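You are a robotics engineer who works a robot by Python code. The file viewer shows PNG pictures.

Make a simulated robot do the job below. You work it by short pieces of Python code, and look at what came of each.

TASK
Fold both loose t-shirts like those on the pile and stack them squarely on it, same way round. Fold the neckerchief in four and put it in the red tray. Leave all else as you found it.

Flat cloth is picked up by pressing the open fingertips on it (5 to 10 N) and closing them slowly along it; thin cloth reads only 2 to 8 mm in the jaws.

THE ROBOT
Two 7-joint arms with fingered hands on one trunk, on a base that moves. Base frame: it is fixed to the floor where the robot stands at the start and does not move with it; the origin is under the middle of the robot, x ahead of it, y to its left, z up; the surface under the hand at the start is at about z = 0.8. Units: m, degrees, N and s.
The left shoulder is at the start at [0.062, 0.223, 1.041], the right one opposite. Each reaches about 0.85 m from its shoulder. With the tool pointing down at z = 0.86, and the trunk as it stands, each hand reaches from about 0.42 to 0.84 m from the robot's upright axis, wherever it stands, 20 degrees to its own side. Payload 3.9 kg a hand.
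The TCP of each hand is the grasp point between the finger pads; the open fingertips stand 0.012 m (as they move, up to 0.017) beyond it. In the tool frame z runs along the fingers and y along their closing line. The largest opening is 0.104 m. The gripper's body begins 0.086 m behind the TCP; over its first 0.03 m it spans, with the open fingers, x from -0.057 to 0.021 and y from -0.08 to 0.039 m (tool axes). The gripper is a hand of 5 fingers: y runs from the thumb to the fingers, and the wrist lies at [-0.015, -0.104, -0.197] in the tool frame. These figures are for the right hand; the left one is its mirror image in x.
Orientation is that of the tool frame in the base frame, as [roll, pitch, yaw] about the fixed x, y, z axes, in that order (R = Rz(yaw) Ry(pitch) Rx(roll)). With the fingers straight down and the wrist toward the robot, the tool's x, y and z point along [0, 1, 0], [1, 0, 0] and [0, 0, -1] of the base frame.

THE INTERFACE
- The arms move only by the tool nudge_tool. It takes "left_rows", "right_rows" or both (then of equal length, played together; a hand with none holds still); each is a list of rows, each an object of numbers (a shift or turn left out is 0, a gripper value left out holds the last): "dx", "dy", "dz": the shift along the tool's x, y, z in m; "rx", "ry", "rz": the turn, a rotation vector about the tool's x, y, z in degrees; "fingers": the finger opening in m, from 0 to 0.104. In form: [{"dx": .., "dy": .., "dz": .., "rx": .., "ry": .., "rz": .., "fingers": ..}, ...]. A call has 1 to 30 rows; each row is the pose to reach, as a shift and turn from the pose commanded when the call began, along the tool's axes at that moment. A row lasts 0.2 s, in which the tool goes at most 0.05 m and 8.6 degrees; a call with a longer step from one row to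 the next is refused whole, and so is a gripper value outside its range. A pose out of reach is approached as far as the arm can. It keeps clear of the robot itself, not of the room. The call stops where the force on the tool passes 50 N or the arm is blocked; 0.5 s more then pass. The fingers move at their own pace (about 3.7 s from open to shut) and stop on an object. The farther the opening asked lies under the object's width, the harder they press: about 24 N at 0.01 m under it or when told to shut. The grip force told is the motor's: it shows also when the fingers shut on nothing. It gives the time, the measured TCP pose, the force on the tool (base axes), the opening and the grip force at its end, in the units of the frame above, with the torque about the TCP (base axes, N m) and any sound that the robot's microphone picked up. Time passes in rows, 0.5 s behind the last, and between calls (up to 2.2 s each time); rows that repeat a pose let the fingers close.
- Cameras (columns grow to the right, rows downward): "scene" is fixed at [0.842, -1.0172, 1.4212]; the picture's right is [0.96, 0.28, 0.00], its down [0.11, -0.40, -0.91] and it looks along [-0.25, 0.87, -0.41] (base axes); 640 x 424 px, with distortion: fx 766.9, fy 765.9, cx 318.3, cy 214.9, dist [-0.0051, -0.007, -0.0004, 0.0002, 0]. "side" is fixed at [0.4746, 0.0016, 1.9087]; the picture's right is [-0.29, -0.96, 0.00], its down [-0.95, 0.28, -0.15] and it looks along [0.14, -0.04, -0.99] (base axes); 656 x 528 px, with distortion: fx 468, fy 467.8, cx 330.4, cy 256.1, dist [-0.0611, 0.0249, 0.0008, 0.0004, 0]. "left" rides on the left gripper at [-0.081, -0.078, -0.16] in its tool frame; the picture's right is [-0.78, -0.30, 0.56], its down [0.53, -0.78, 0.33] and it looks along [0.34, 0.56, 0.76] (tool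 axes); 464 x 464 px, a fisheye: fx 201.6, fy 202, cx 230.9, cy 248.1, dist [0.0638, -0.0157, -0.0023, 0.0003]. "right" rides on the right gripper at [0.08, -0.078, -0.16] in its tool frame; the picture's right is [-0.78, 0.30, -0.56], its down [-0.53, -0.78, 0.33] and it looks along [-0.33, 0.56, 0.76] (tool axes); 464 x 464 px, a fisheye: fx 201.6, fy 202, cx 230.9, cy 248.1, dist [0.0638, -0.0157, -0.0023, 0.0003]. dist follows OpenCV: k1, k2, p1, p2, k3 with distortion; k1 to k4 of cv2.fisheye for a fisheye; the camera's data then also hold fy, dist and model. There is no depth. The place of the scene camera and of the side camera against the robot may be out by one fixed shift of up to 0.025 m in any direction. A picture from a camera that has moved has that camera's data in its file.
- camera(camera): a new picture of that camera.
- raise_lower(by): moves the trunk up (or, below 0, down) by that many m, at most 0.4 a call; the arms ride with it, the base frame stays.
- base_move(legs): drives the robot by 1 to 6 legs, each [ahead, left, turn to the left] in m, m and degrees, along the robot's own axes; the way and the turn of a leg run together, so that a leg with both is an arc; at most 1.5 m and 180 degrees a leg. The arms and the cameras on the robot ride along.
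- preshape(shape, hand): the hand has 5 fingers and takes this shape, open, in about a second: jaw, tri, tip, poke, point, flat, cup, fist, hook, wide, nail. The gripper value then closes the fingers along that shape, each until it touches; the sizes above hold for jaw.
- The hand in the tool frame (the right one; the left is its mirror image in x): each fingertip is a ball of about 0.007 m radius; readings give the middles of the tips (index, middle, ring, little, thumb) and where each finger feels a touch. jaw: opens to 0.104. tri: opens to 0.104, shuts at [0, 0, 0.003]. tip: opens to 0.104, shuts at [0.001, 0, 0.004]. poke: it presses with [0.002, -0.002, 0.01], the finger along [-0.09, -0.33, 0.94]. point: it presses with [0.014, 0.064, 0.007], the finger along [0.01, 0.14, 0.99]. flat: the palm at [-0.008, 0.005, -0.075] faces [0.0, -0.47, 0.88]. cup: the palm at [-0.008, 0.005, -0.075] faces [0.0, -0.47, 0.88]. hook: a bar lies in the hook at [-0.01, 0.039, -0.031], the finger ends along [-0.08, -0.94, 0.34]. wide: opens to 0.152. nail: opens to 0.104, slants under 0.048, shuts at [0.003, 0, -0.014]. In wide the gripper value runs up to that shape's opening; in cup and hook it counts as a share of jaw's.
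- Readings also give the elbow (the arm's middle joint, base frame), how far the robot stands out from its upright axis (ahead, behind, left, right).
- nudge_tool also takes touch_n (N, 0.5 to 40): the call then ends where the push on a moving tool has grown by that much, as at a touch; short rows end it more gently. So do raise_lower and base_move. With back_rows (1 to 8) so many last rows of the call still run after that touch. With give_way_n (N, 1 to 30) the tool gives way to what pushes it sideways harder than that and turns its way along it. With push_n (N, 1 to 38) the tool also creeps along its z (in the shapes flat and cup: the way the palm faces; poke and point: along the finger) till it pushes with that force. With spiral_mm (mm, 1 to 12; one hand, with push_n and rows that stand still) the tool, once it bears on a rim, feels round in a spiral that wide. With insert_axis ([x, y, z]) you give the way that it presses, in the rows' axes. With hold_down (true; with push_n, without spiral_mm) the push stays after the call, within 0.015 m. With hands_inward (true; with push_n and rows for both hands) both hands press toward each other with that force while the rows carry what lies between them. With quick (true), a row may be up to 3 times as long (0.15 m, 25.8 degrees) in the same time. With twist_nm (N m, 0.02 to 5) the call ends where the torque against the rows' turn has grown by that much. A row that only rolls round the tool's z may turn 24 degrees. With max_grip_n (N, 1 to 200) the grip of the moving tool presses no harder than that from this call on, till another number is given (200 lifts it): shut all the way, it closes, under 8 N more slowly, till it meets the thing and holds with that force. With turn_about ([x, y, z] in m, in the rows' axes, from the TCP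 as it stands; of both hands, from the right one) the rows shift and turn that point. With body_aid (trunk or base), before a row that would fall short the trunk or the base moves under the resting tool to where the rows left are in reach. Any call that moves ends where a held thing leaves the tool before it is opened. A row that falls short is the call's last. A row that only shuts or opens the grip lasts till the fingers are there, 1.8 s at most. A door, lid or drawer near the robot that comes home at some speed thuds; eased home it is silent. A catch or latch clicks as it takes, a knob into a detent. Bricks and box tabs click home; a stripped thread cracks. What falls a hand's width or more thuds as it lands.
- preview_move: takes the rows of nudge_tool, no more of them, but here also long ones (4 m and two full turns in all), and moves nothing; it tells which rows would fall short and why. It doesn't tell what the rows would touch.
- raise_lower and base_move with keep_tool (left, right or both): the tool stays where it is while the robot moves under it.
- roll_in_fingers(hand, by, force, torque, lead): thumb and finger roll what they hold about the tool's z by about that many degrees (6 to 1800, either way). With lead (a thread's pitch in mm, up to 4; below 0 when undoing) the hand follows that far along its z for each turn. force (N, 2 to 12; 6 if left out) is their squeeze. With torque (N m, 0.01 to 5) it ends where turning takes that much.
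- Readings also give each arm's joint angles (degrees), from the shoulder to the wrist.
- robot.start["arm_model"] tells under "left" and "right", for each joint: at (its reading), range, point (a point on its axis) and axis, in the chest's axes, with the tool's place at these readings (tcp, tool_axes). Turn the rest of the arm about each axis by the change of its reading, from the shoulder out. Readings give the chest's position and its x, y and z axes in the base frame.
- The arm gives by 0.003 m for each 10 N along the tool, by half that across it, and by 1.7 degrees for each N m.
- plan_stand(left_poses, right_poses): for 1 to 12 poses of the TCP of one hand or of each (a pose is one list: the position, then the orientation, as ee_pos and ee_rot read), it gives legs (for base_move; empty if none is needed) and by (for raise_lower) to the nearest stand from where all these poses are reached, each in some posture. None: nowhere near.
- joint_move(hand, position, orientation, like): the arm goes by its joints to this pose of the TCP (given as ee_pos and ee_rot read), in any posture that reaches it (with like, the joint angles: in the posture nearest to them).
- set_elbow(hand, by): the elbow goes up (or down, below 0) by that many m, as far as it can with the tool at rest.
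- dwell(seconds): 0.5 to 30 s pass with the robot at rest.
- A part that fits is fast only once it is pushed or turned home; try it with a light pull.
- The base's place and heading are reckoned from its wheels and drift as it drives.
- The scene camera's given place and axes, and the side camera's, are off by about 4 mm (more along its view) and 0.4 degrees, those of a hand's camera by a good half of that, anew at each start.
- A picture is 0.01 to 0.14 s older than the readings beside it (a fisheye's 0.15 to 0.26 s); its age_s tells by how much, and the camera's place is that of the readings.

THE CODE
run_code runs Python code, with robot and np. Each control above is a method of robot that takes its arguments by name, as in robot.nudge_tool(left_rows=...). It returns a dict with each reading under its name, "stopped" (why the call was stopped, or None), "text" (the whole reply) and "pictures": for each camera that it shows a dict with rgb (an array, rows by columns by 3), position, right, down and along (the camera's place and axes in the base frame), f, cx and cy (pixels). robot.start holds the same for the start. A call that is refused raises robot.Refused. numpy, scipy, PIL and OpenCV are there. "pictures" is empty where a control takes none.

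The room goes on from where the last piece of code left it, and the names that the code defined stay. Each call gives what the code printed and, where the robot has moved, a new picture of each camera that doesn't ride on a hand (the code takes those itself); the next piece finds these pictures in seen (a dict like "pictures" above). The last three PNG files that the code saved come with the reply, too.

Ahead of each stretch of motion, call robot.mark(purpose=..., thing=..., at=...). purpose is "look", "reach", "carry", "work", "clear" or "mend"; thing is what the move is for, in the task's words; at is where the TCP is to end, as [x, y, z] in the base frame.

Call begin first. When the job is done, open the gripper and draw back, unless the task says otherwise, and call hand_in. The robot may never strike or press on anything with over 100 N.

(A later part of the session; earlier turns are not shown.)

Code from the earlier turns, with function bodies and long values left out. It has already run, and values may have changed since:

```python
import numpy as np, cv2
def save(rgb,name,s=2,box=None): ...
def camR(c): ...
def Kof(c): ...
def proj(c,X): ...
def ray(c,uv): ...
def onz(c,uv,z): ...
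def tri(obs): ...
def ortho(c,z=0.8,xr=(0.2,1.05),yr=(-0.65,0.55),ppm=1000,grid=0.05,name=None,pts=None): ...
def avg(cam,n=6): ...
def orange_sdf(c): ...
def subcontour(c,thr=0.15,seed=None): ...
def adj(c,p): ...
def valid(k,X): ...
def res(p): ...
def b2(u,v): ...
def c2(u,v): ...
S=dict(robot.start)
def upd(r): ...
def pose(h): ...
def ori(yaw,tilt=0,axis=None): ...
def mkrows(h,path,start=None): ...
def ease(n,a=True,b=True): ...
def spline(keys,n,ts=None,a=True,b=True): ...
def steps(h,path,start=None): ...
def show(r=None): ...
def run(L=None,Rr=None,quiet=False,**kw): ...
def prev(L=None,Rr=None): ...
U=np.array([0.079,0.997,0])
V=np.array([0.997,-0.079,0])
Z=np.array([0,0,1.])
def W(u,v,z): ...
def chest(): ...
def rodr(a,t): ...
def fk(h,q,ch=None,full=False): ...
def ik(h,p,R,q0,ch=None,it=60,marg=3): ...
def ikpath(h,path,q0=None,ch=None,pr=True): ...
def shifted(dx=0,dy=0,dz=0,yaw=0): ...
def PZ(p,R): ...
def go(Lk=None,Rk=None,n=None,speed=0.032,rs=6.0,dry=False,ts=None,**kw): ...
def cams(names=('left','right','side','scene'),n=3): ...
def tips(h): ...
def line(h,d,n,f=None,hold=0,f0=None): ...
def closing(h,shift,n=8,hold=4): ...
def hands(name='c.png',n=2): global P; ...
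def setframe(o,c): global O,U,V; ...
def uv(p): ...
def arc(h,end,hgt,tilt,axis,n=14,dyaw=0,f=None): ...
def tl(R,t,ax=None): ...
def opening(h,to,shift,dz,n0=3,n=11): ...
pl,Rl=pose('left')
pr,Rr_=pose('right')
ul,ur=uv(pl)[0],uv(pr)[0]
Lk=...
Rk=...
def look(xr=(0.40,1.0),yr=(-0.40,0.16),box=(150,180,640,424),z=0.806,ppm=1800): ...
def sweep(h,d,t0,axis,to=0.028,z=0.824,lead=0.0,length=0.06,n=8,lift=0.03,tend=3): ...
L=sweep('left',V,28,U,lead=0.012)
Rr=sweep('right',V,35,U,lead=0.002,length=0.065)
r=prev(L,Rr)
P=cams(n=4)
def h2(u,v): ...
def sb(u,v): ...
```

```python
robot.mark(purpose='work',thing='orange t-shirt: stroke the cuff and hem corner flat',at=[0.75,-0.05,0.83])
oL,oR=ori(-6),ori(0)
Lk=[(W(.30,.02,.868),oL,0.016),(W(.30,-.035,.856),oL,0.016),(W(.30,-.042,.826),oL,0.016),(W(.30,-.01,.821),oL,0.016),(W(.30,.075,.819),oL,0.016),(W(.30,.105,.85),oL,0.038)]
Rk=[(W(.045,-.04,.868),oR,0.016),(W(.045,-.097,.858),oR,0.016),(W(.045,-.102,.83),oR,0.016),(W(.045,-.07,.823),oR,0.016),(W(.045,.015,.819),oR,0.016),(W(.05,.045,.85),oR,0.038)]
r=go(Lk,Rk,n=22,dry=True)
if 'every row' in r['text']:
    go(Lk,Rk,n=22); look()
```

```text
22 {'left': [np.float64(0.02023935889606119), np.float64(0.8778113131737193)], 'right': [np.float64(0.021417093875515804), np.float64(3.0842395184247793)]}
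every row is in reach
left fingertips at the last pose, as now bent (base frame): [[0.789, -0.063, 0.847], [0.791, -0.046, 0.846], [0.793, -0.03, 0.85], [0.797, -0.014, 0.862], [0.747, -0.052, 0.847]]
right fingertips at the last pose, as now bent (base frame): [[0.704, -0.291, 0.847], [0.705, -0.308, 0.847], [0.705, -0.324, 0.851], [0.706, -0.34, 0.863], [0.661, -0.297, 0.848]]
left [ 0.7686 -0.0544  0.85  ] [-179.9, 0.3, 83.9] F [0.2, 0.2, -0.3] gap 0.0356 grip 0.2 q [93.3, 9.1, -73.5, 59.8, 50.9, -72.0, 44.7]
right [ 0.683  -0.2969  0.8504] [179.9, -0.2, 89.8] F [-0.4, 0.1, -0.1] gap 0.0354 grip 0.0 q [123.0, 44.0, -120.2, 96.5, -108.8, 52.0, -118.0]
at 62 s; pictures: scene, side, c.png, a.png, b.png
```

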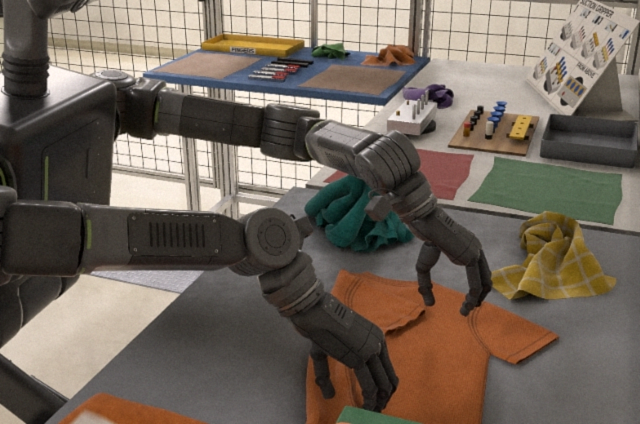

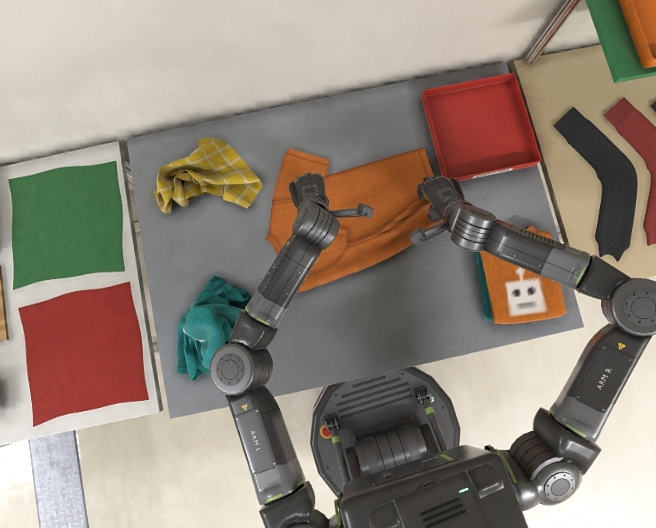

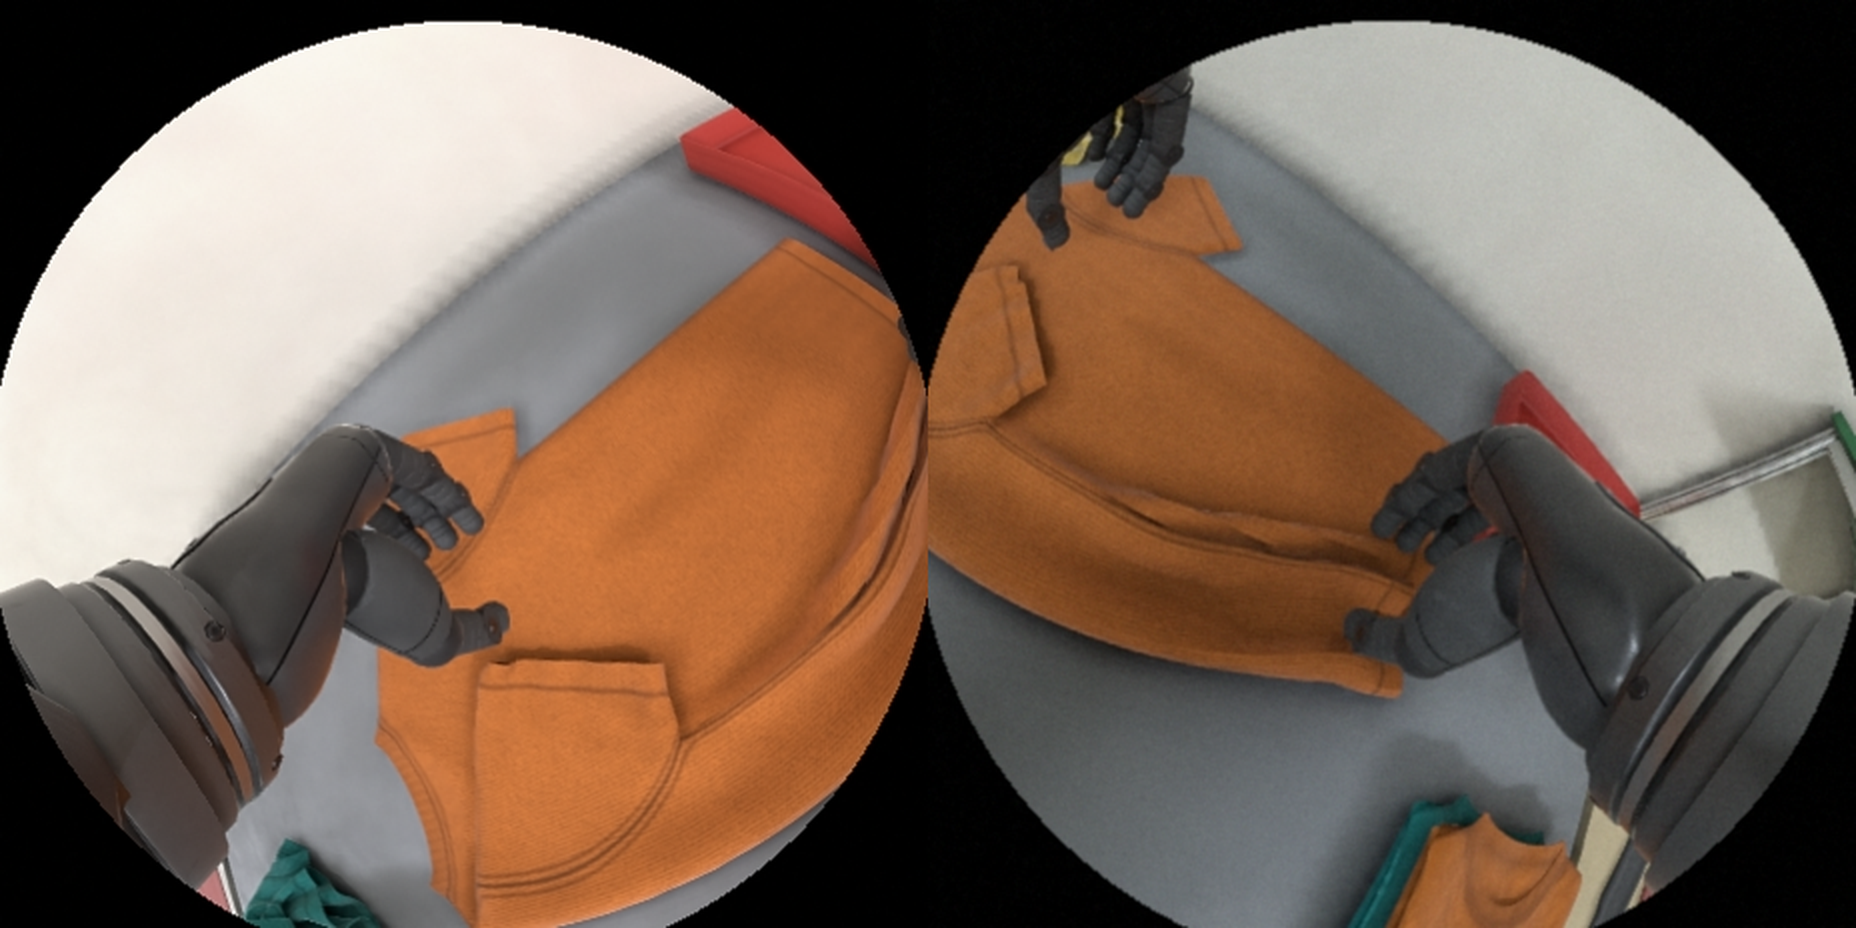

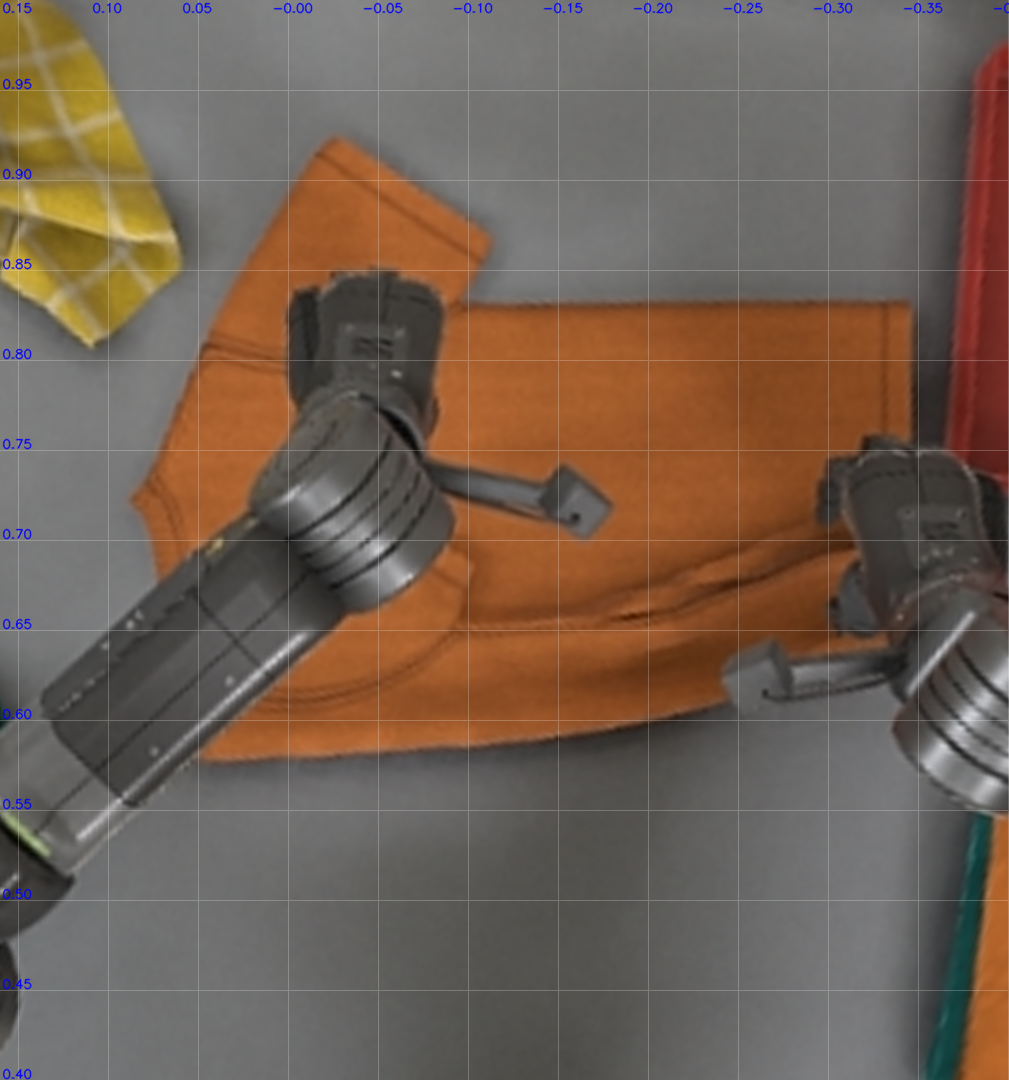

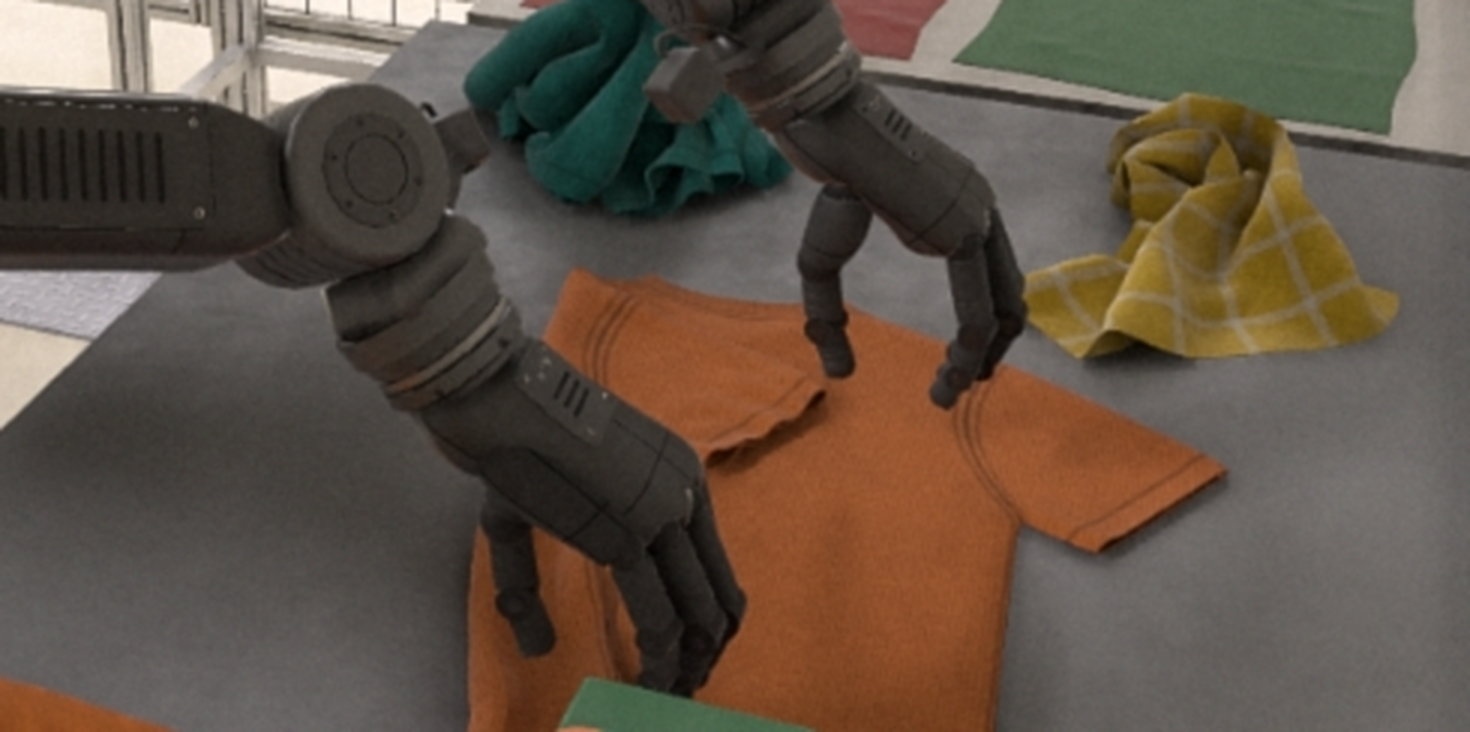

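```python
ortho(P['right'],z=0.808,xr=(0.52,0.88),yr=(-0.40,0.0),ppm=2500,grid=0.02*2.5,name='a.png',pts=tips('right'))
ortho(P['left'],z=0.808,xr=(0.52,0.88),yr=(-0.40,0.0),ppm=2500,grid=0.02*2.5,name='b.png',pts=tips('right'))
```

```text
at 62 s; pictures: a.png, b.png
```

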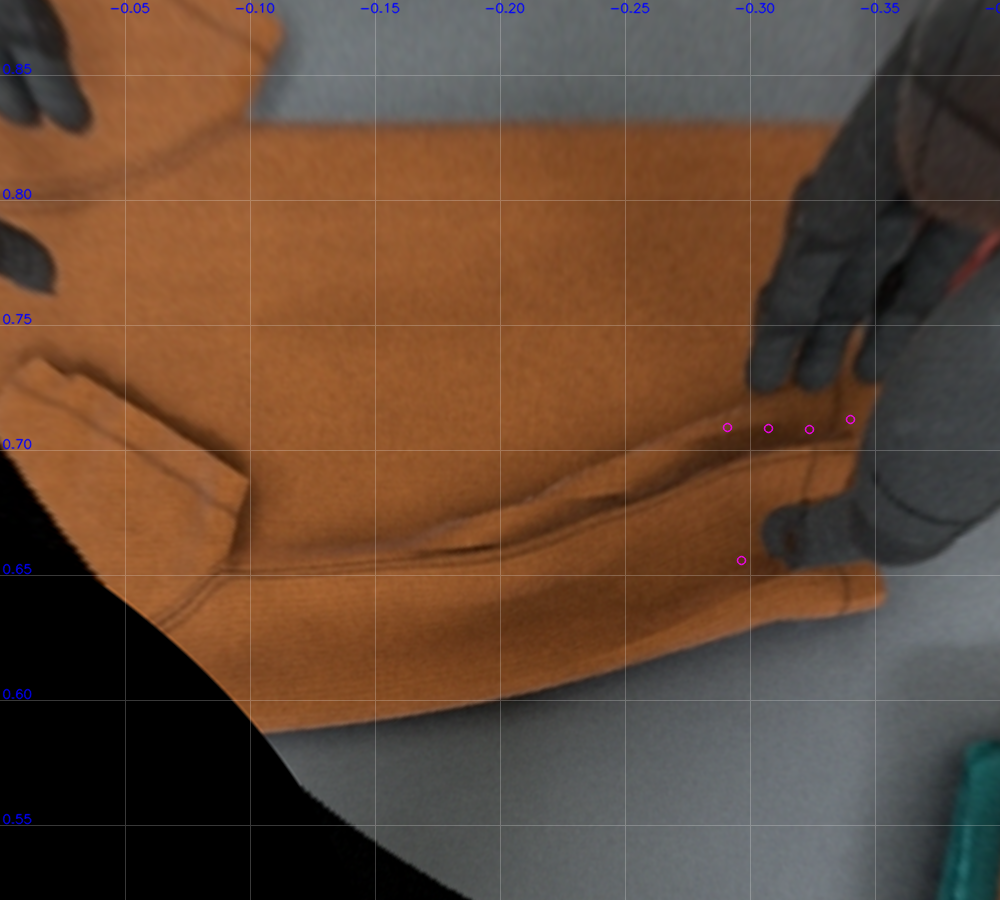

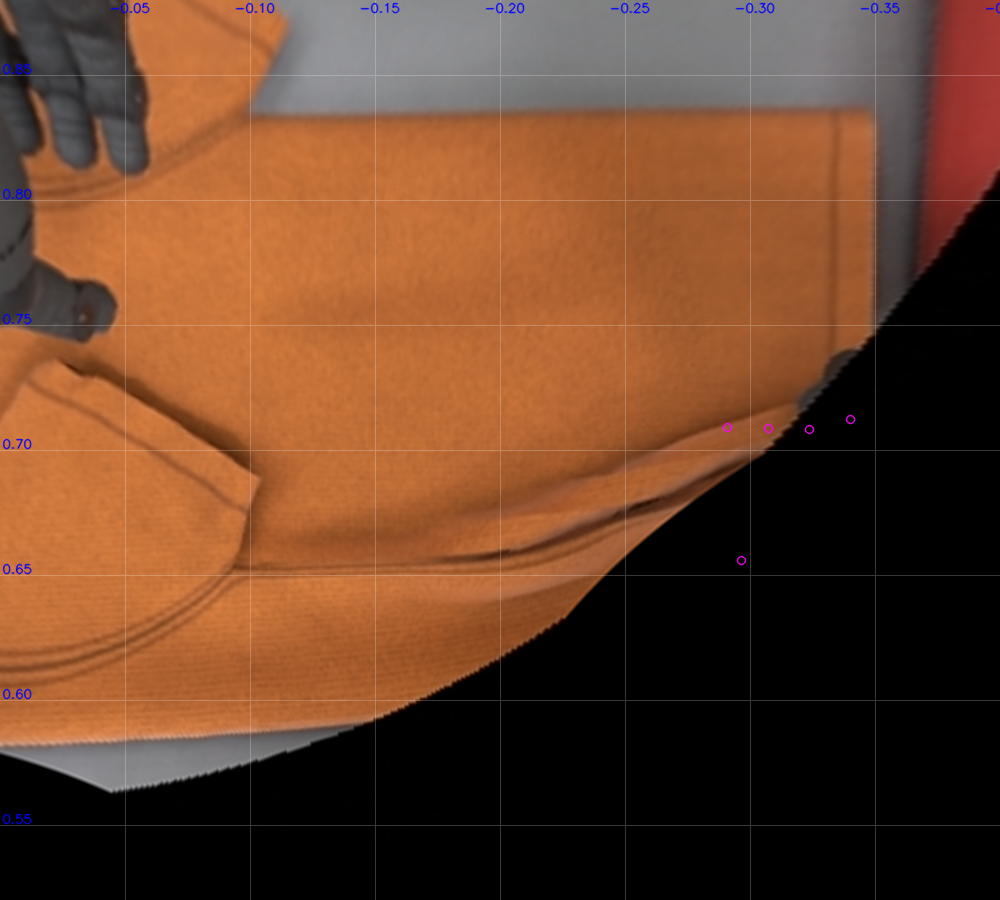

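```python
robot.mark(purpose='mend',thing='orange t-shirt: draw the hem end back straight',at=[0.612,-0.31,0.817])
o=ori(0)
go(None,[(np.array([0.668,-0.31,0.835]),o,0.03),(np.array([0.666,-0.312,0.8165]),o,0.03)],n=5)
run(None,spline([(*pose('right'),None),(np.array([0.608,-0.312,0.8160]),o,None)],9))
look()
```

```text
left [ 0.7686 -0.0542  0.8505] [-179.9, 0.3, 83.9] F [-0.1, 0.1, -0.3] gap 0.0356 grip 0.1 q [93.9, 9.3, -74.8, 59.7, 51.9, -71.4, 45.1]
right [ 0.6659 -0.3119  0.8171] [179.8, -0.1, 89.8] F [0.0, -0.4, 1.7] gap 0.0296 grip 0.0 q [121.2, 47.2, -123.2, 100.4, -114.8, 49.2, -113.8]
left [ 0.7687 -0.0543  0.8504] [-179.9, 0.3, 83.9] F [-0.1, -0.1, -0.3] gap 0.0356 grip 0.0 q [93.9, 9.2, -74.8, 59.7, 51.9, -71.4, 45.1]
right [ 0.6082 -0.3123  0.8162] [-179.8, 0.0, 90.3] F [0.4, -0.1, 1.5] gap 0.0257 grip 0.8 q [123.3, 54.1, -123.5, 113.6, -120.3, 54.1, -108.3]
at 66 s; pictures: scene, side, c.png, a.png, b.png
```

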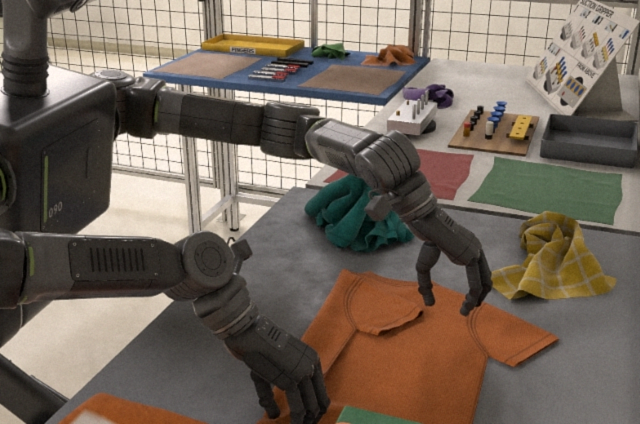

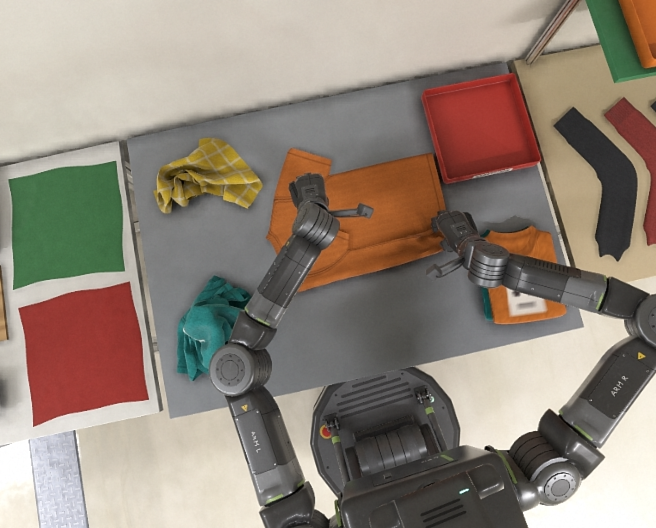

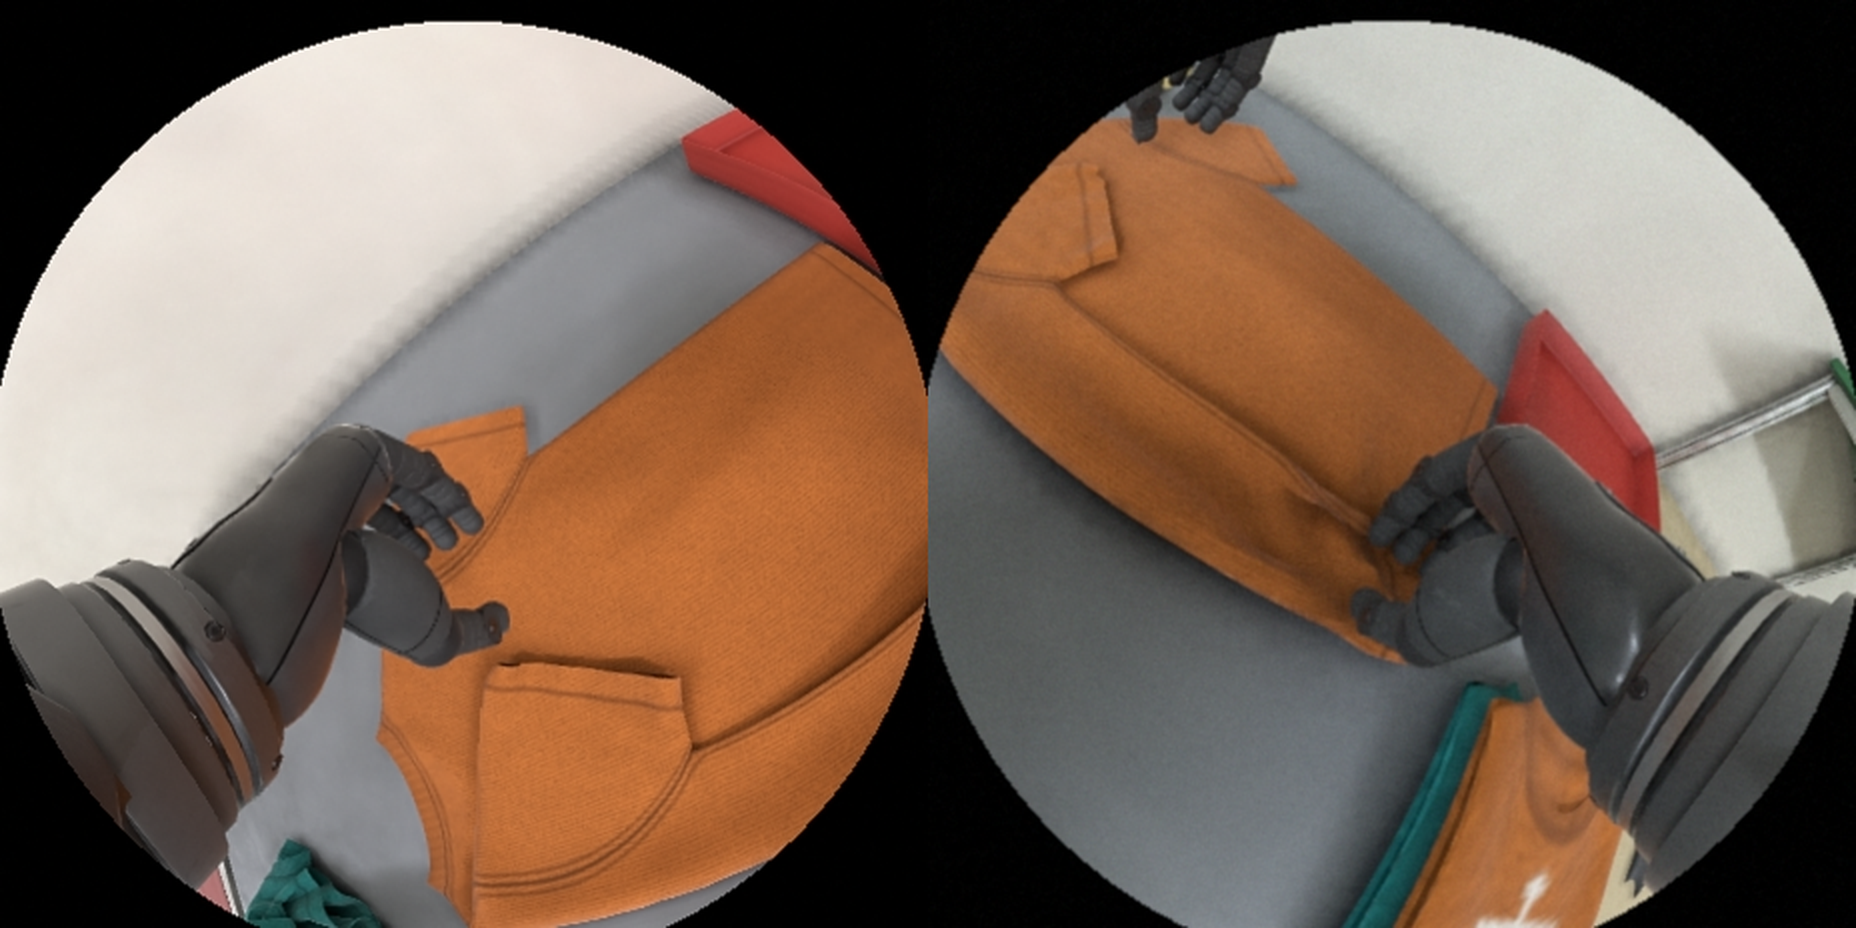

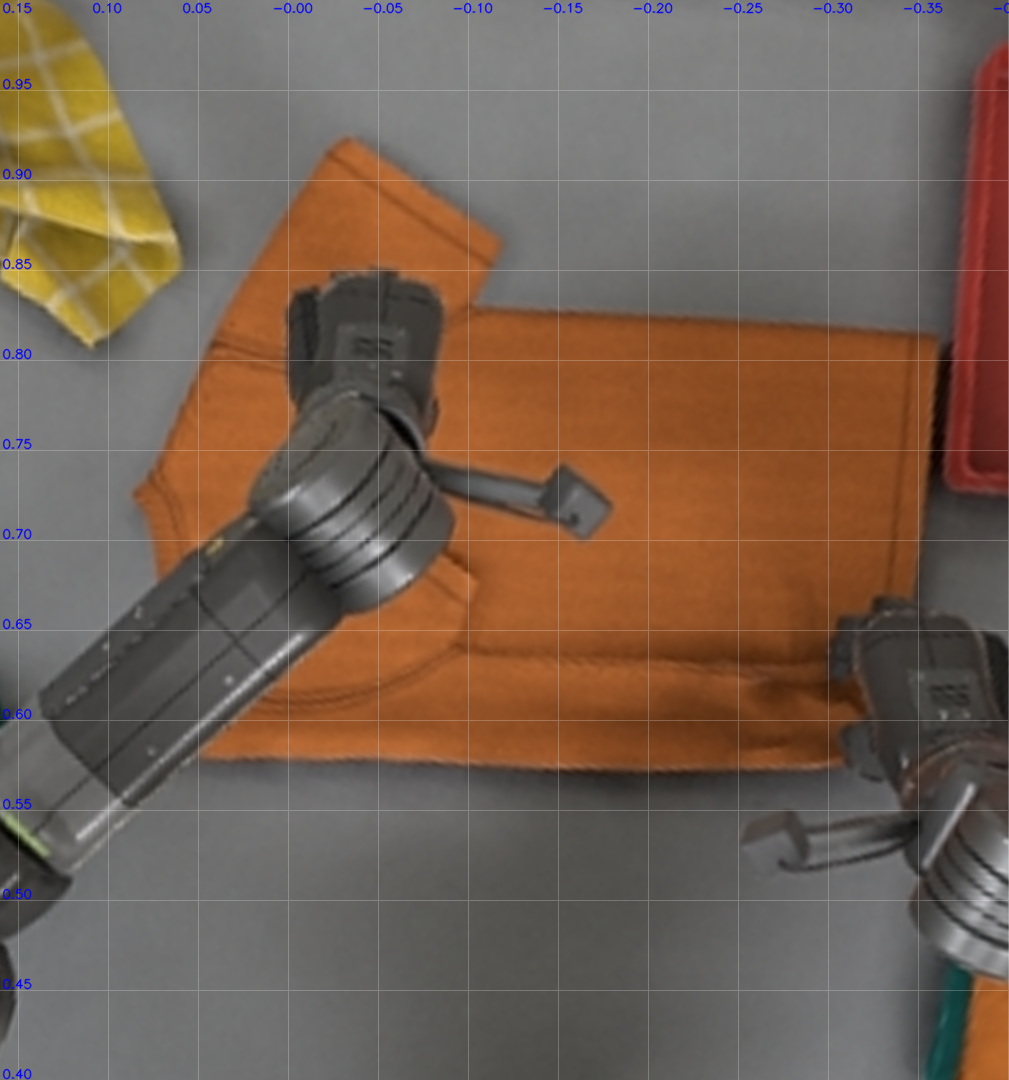

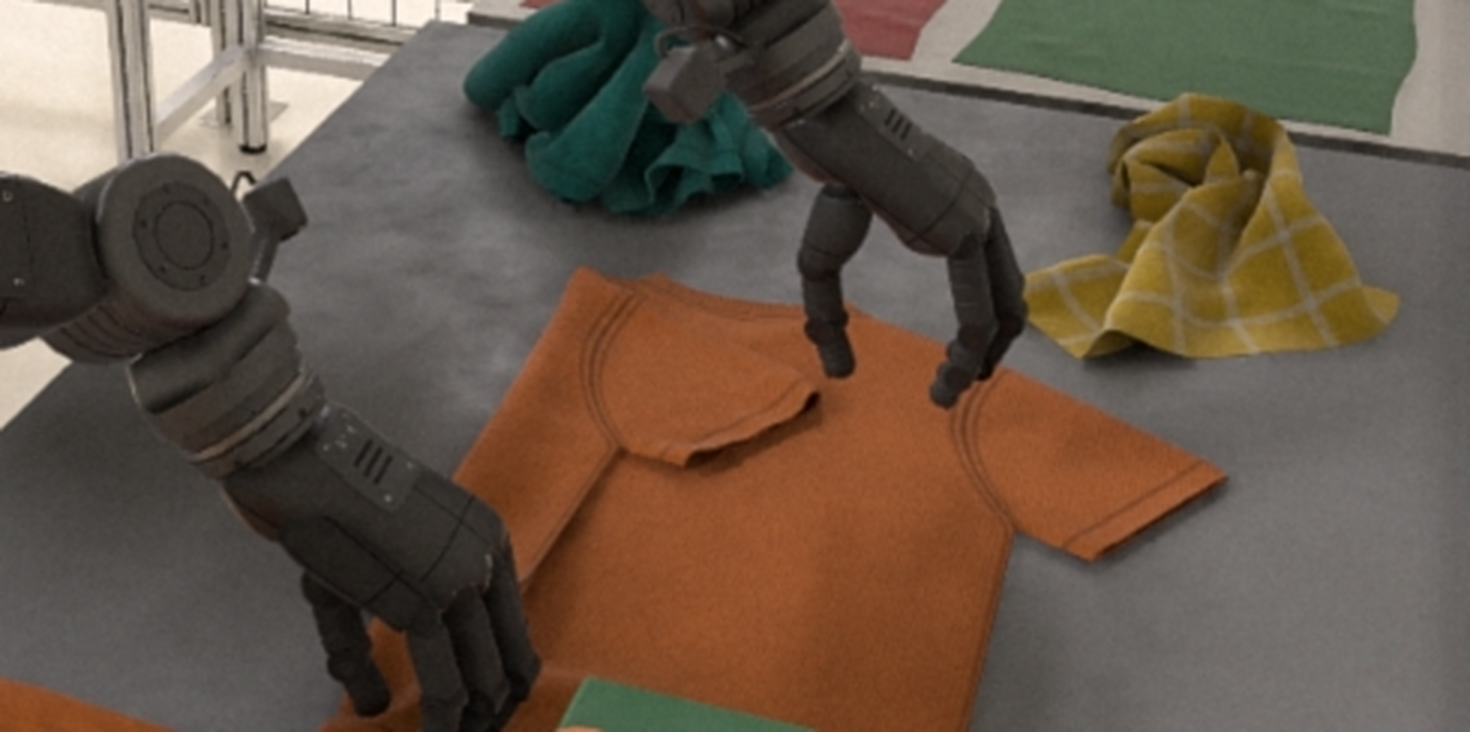

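```python
robot.mark(purpose='reach',thing='orange t-shirt, far sleeve and hem corner',at=[0.888,-0.052,0.83])
p,R=pose('right')
go(None,[(p+[0.0,0,0.02],R,0.032),(p+[0.04,0.004,0.05],ori(5),0.032)],n=5,quiet=True)
r=upd(robot.base_move(legs=[[0.11,0.0,0]])); show(r); print(S['robot x, y, heading'])
setframe((0.657,-0.35),(0.669,0.09))
gL=np.array([0.888,-0.052,0]);gR=np.array([0.797,-0.311,0])
Lk=[(gL+Z*.834,ori(-20),0.031)];Rk=[(gR+[-0.005,0.003,.862],ori(8),0.031),(gR+Z*.845,ori(8),0.031)]
r=go([(gL+[0,0,.845],ori(-15),0.031)]+Lk,Rk,dry=True)
if 'every row' in r['text']:
    go([(gL+[0,0,.845],ori(-15),0.031)]+Lk,Rk)
    hands()
    ortho(P['left'],z=0.804,xr=(0.76,0.98),yr=(-0.17,0.07),ppm=3500,grid=0.02,name='a.png',pts=tips('left'))
    ortho(P['right'],z=0.804,xr=(0.68,0.90),yr=(-0.42,-0.18),ppm=3500,grid=0.02,name='b.png',pts=tips('right'))
```

```text
left [ 0.8786 -0.0547  0.8508] [-179.9, 0.3, 83.9] F [-0.1, 0.3, -0.4] gap 0.0356 grip 0.1 q [94.0, 9.3, -74.8, 59.9, 51.8, -71.5, 45.2]
right [ 0.758  -0.3082  0.866 ] [179.9, 0.0, 95.0] F [-0.2, 0.3, -0.1] gap 0.0307 grip 0.1 q [127.5, 50.3, -121.5, 104.2, -107.1, 51.6, -123.4]
[0.1721, -0.0692, -0.2]
3 {'left': [np.float64(0.009823547065611615), np.float64(5.65659495454643)], 'right': [np.float64(0.019808308723367328), np.float64(1.6440595995070315)]}
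every row is in reach
left fingertips at the last pose, as now bent (base frame): [[0.911, -0.066, 0.83], [0.917, -0.05, 0.83], [0.922, -0.035, 0.834], [0.93, -0.021, 0.846], [0.864, -0.043, 0.831]]
right fingertips at the last pose, as now bent (base frame): [[0.82, -0.302, 0.841], [0.822, -0.319, 0.841], [0.825, -0.334, 0.845], [0.828, -0.349, 0.857], [0.774, -0.314, 0.842]]
left [ 0.8885 -0.052   0.8343] [179.9, -0.2, 70.1] F [0.2, 0.1, -0.2] gap 0.0315 grip 0.0 q [91.8, 10.1, -72.6, 55.7, 58.2, -64.1, 26.0]
right [ 0.797 -0.311  0.845] [-179.9, -0.2, 98.0] F [0.1, 0.1, 0.1] gap 0.0307 grip 0.1 q [122.0, 46.6, -120.3, 94.0, -103.3, 46.2, -132.5]
at 71 s; pictures: scene, side, c.png, a.png, b.png
```

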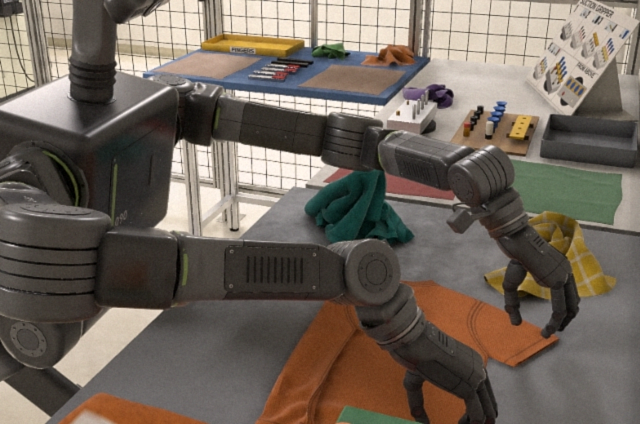

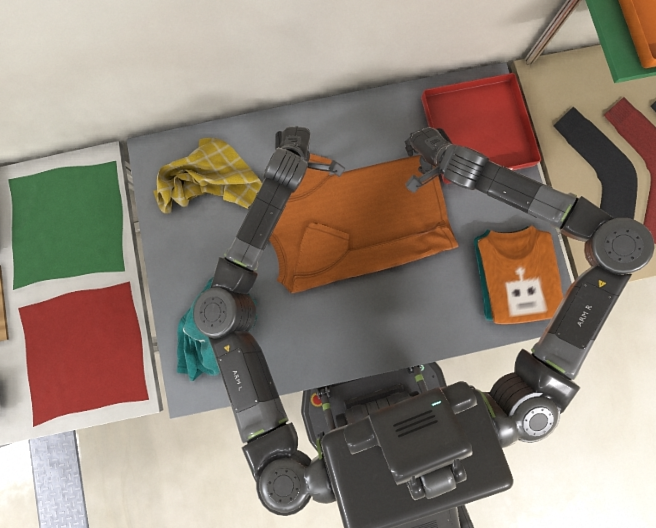

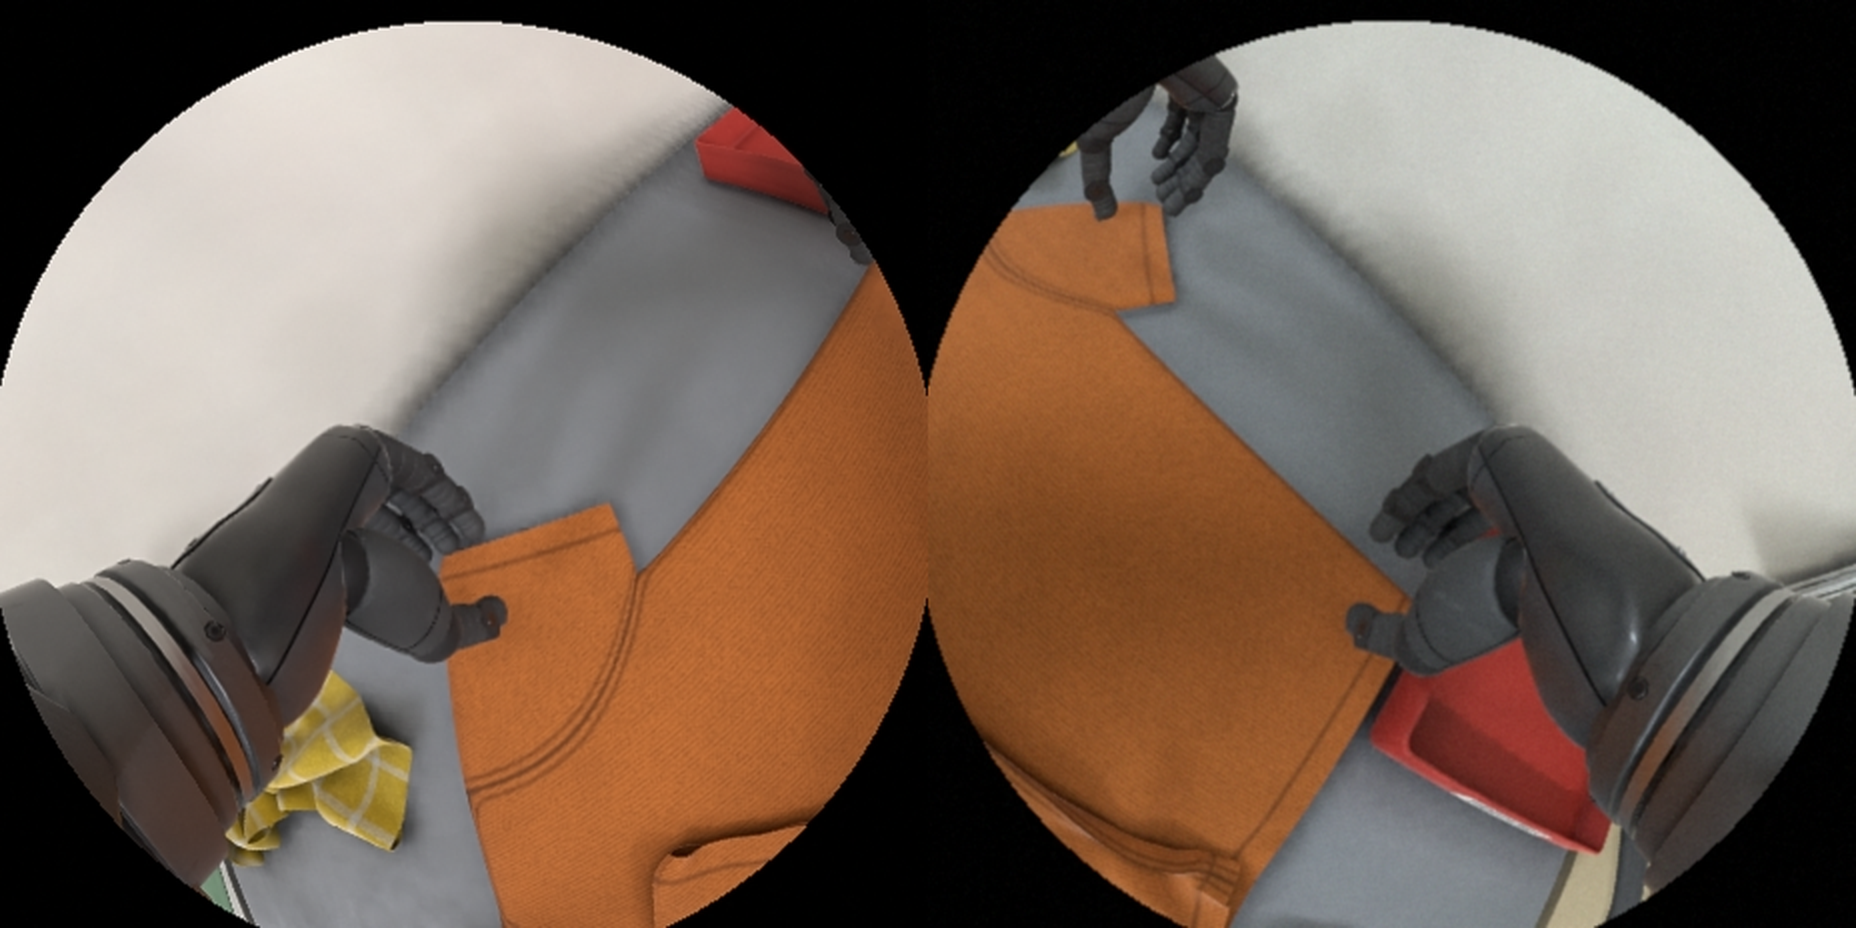

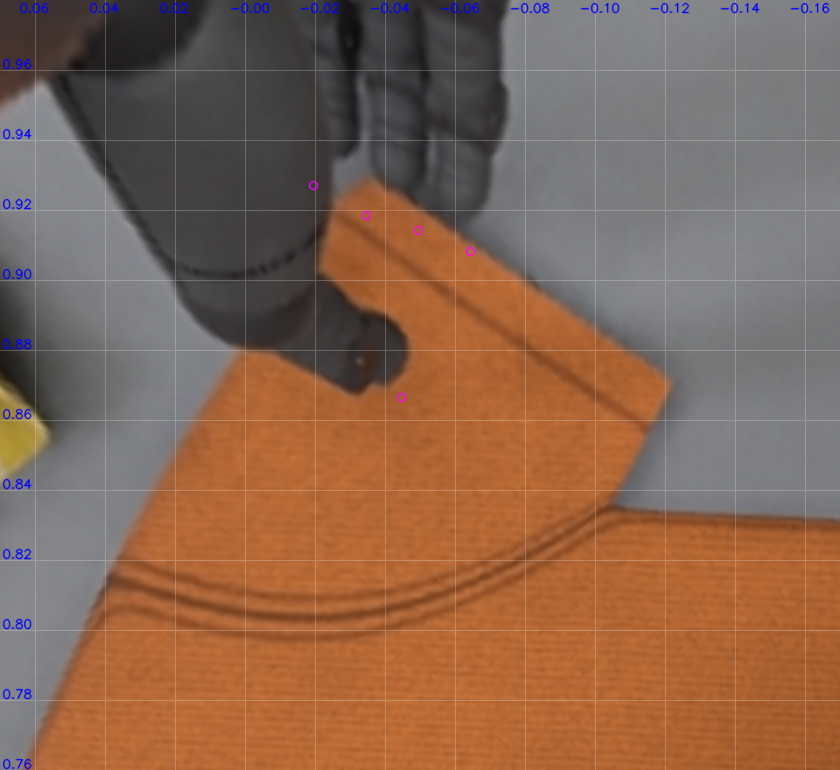

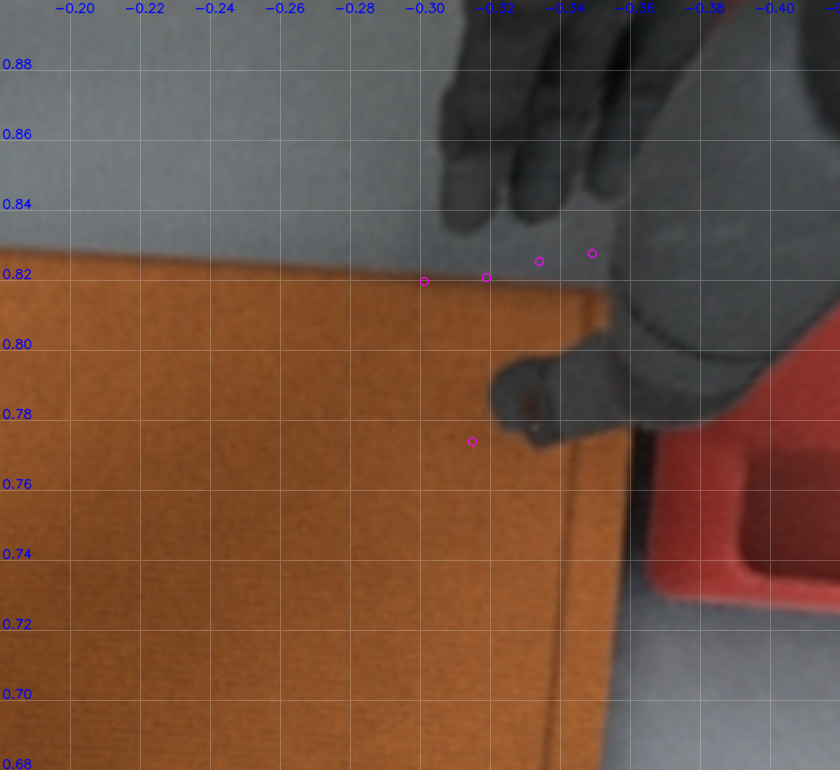

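```python
run(line('left',[0.004,-0.001,-0.0185],4,hold=3),line('right',[0.003,0,-0.029],4,hold=3),push_n=7)
run(closing('left',-0.012,n=6),closing('right',-0.012,n=6),push_n=7,max_grip_n=12)
print(S['left_fingertips'],S['right_fingertips'])
look()
```

```text
left [ 0.8918 -0.0536  0.813 ] [179.9, -0.2, 70.1] F [-1.4, 1.0, 9.3] gap 0.032 grip 0.1 q [89.9, 8.5, -72.6, 52.3, 57.2, -61.6, 24.6]
right [ 0.8004 -0.3098  0.8133] [-179.9, -0.1, 98.0] F [-2.4, -0.7, 10.6] gap 0.0309 grip 0.0 q [117.7, 45.4, -120.6, 92.0, -106.5, 43.4, -130.8]
left [ 0.8818 -0.0498  0.811 ] [179.6, 0.0, 70.0] F [1.1, -0.8, 7.4] gap 0.0109 grip 12.2 q [88.9, 11.3, -72.7, 58.2, 56.0, -62.5, 27.5]
right [ 0.7897 -0.3116  0.8115] [179.5, -0.2, 98.1] F [1.3, 1.0, 7.3] gap 0.012 grip 11.9 q [118.1, 47.5, -120.9, 95.6, -109.7, 43.5, -127.9]
  > left_touch: [[-0.0097, 0.0109, 0.0107], -, -, -, -]
[[-0.0059, 0.0108, 0.0027], [0.0118, 0.009, 0.002], [0.0273, 0.0071, 0.0001], [0.0428, 0.0092, -0.0118], [-0.0007, -0.003, 0.0005]] [[0.0053, 0.0105, 0.0036], [-0.0104, 0.0109, 0.0015], [-0.0268, 0.0072, -0.0003], [-0.043, 0.0102, -0.0113], [0.0018, -0.0032, 0.0005]]
at 75 s; pictures: scene, side, c.png, a.png, b.png
```

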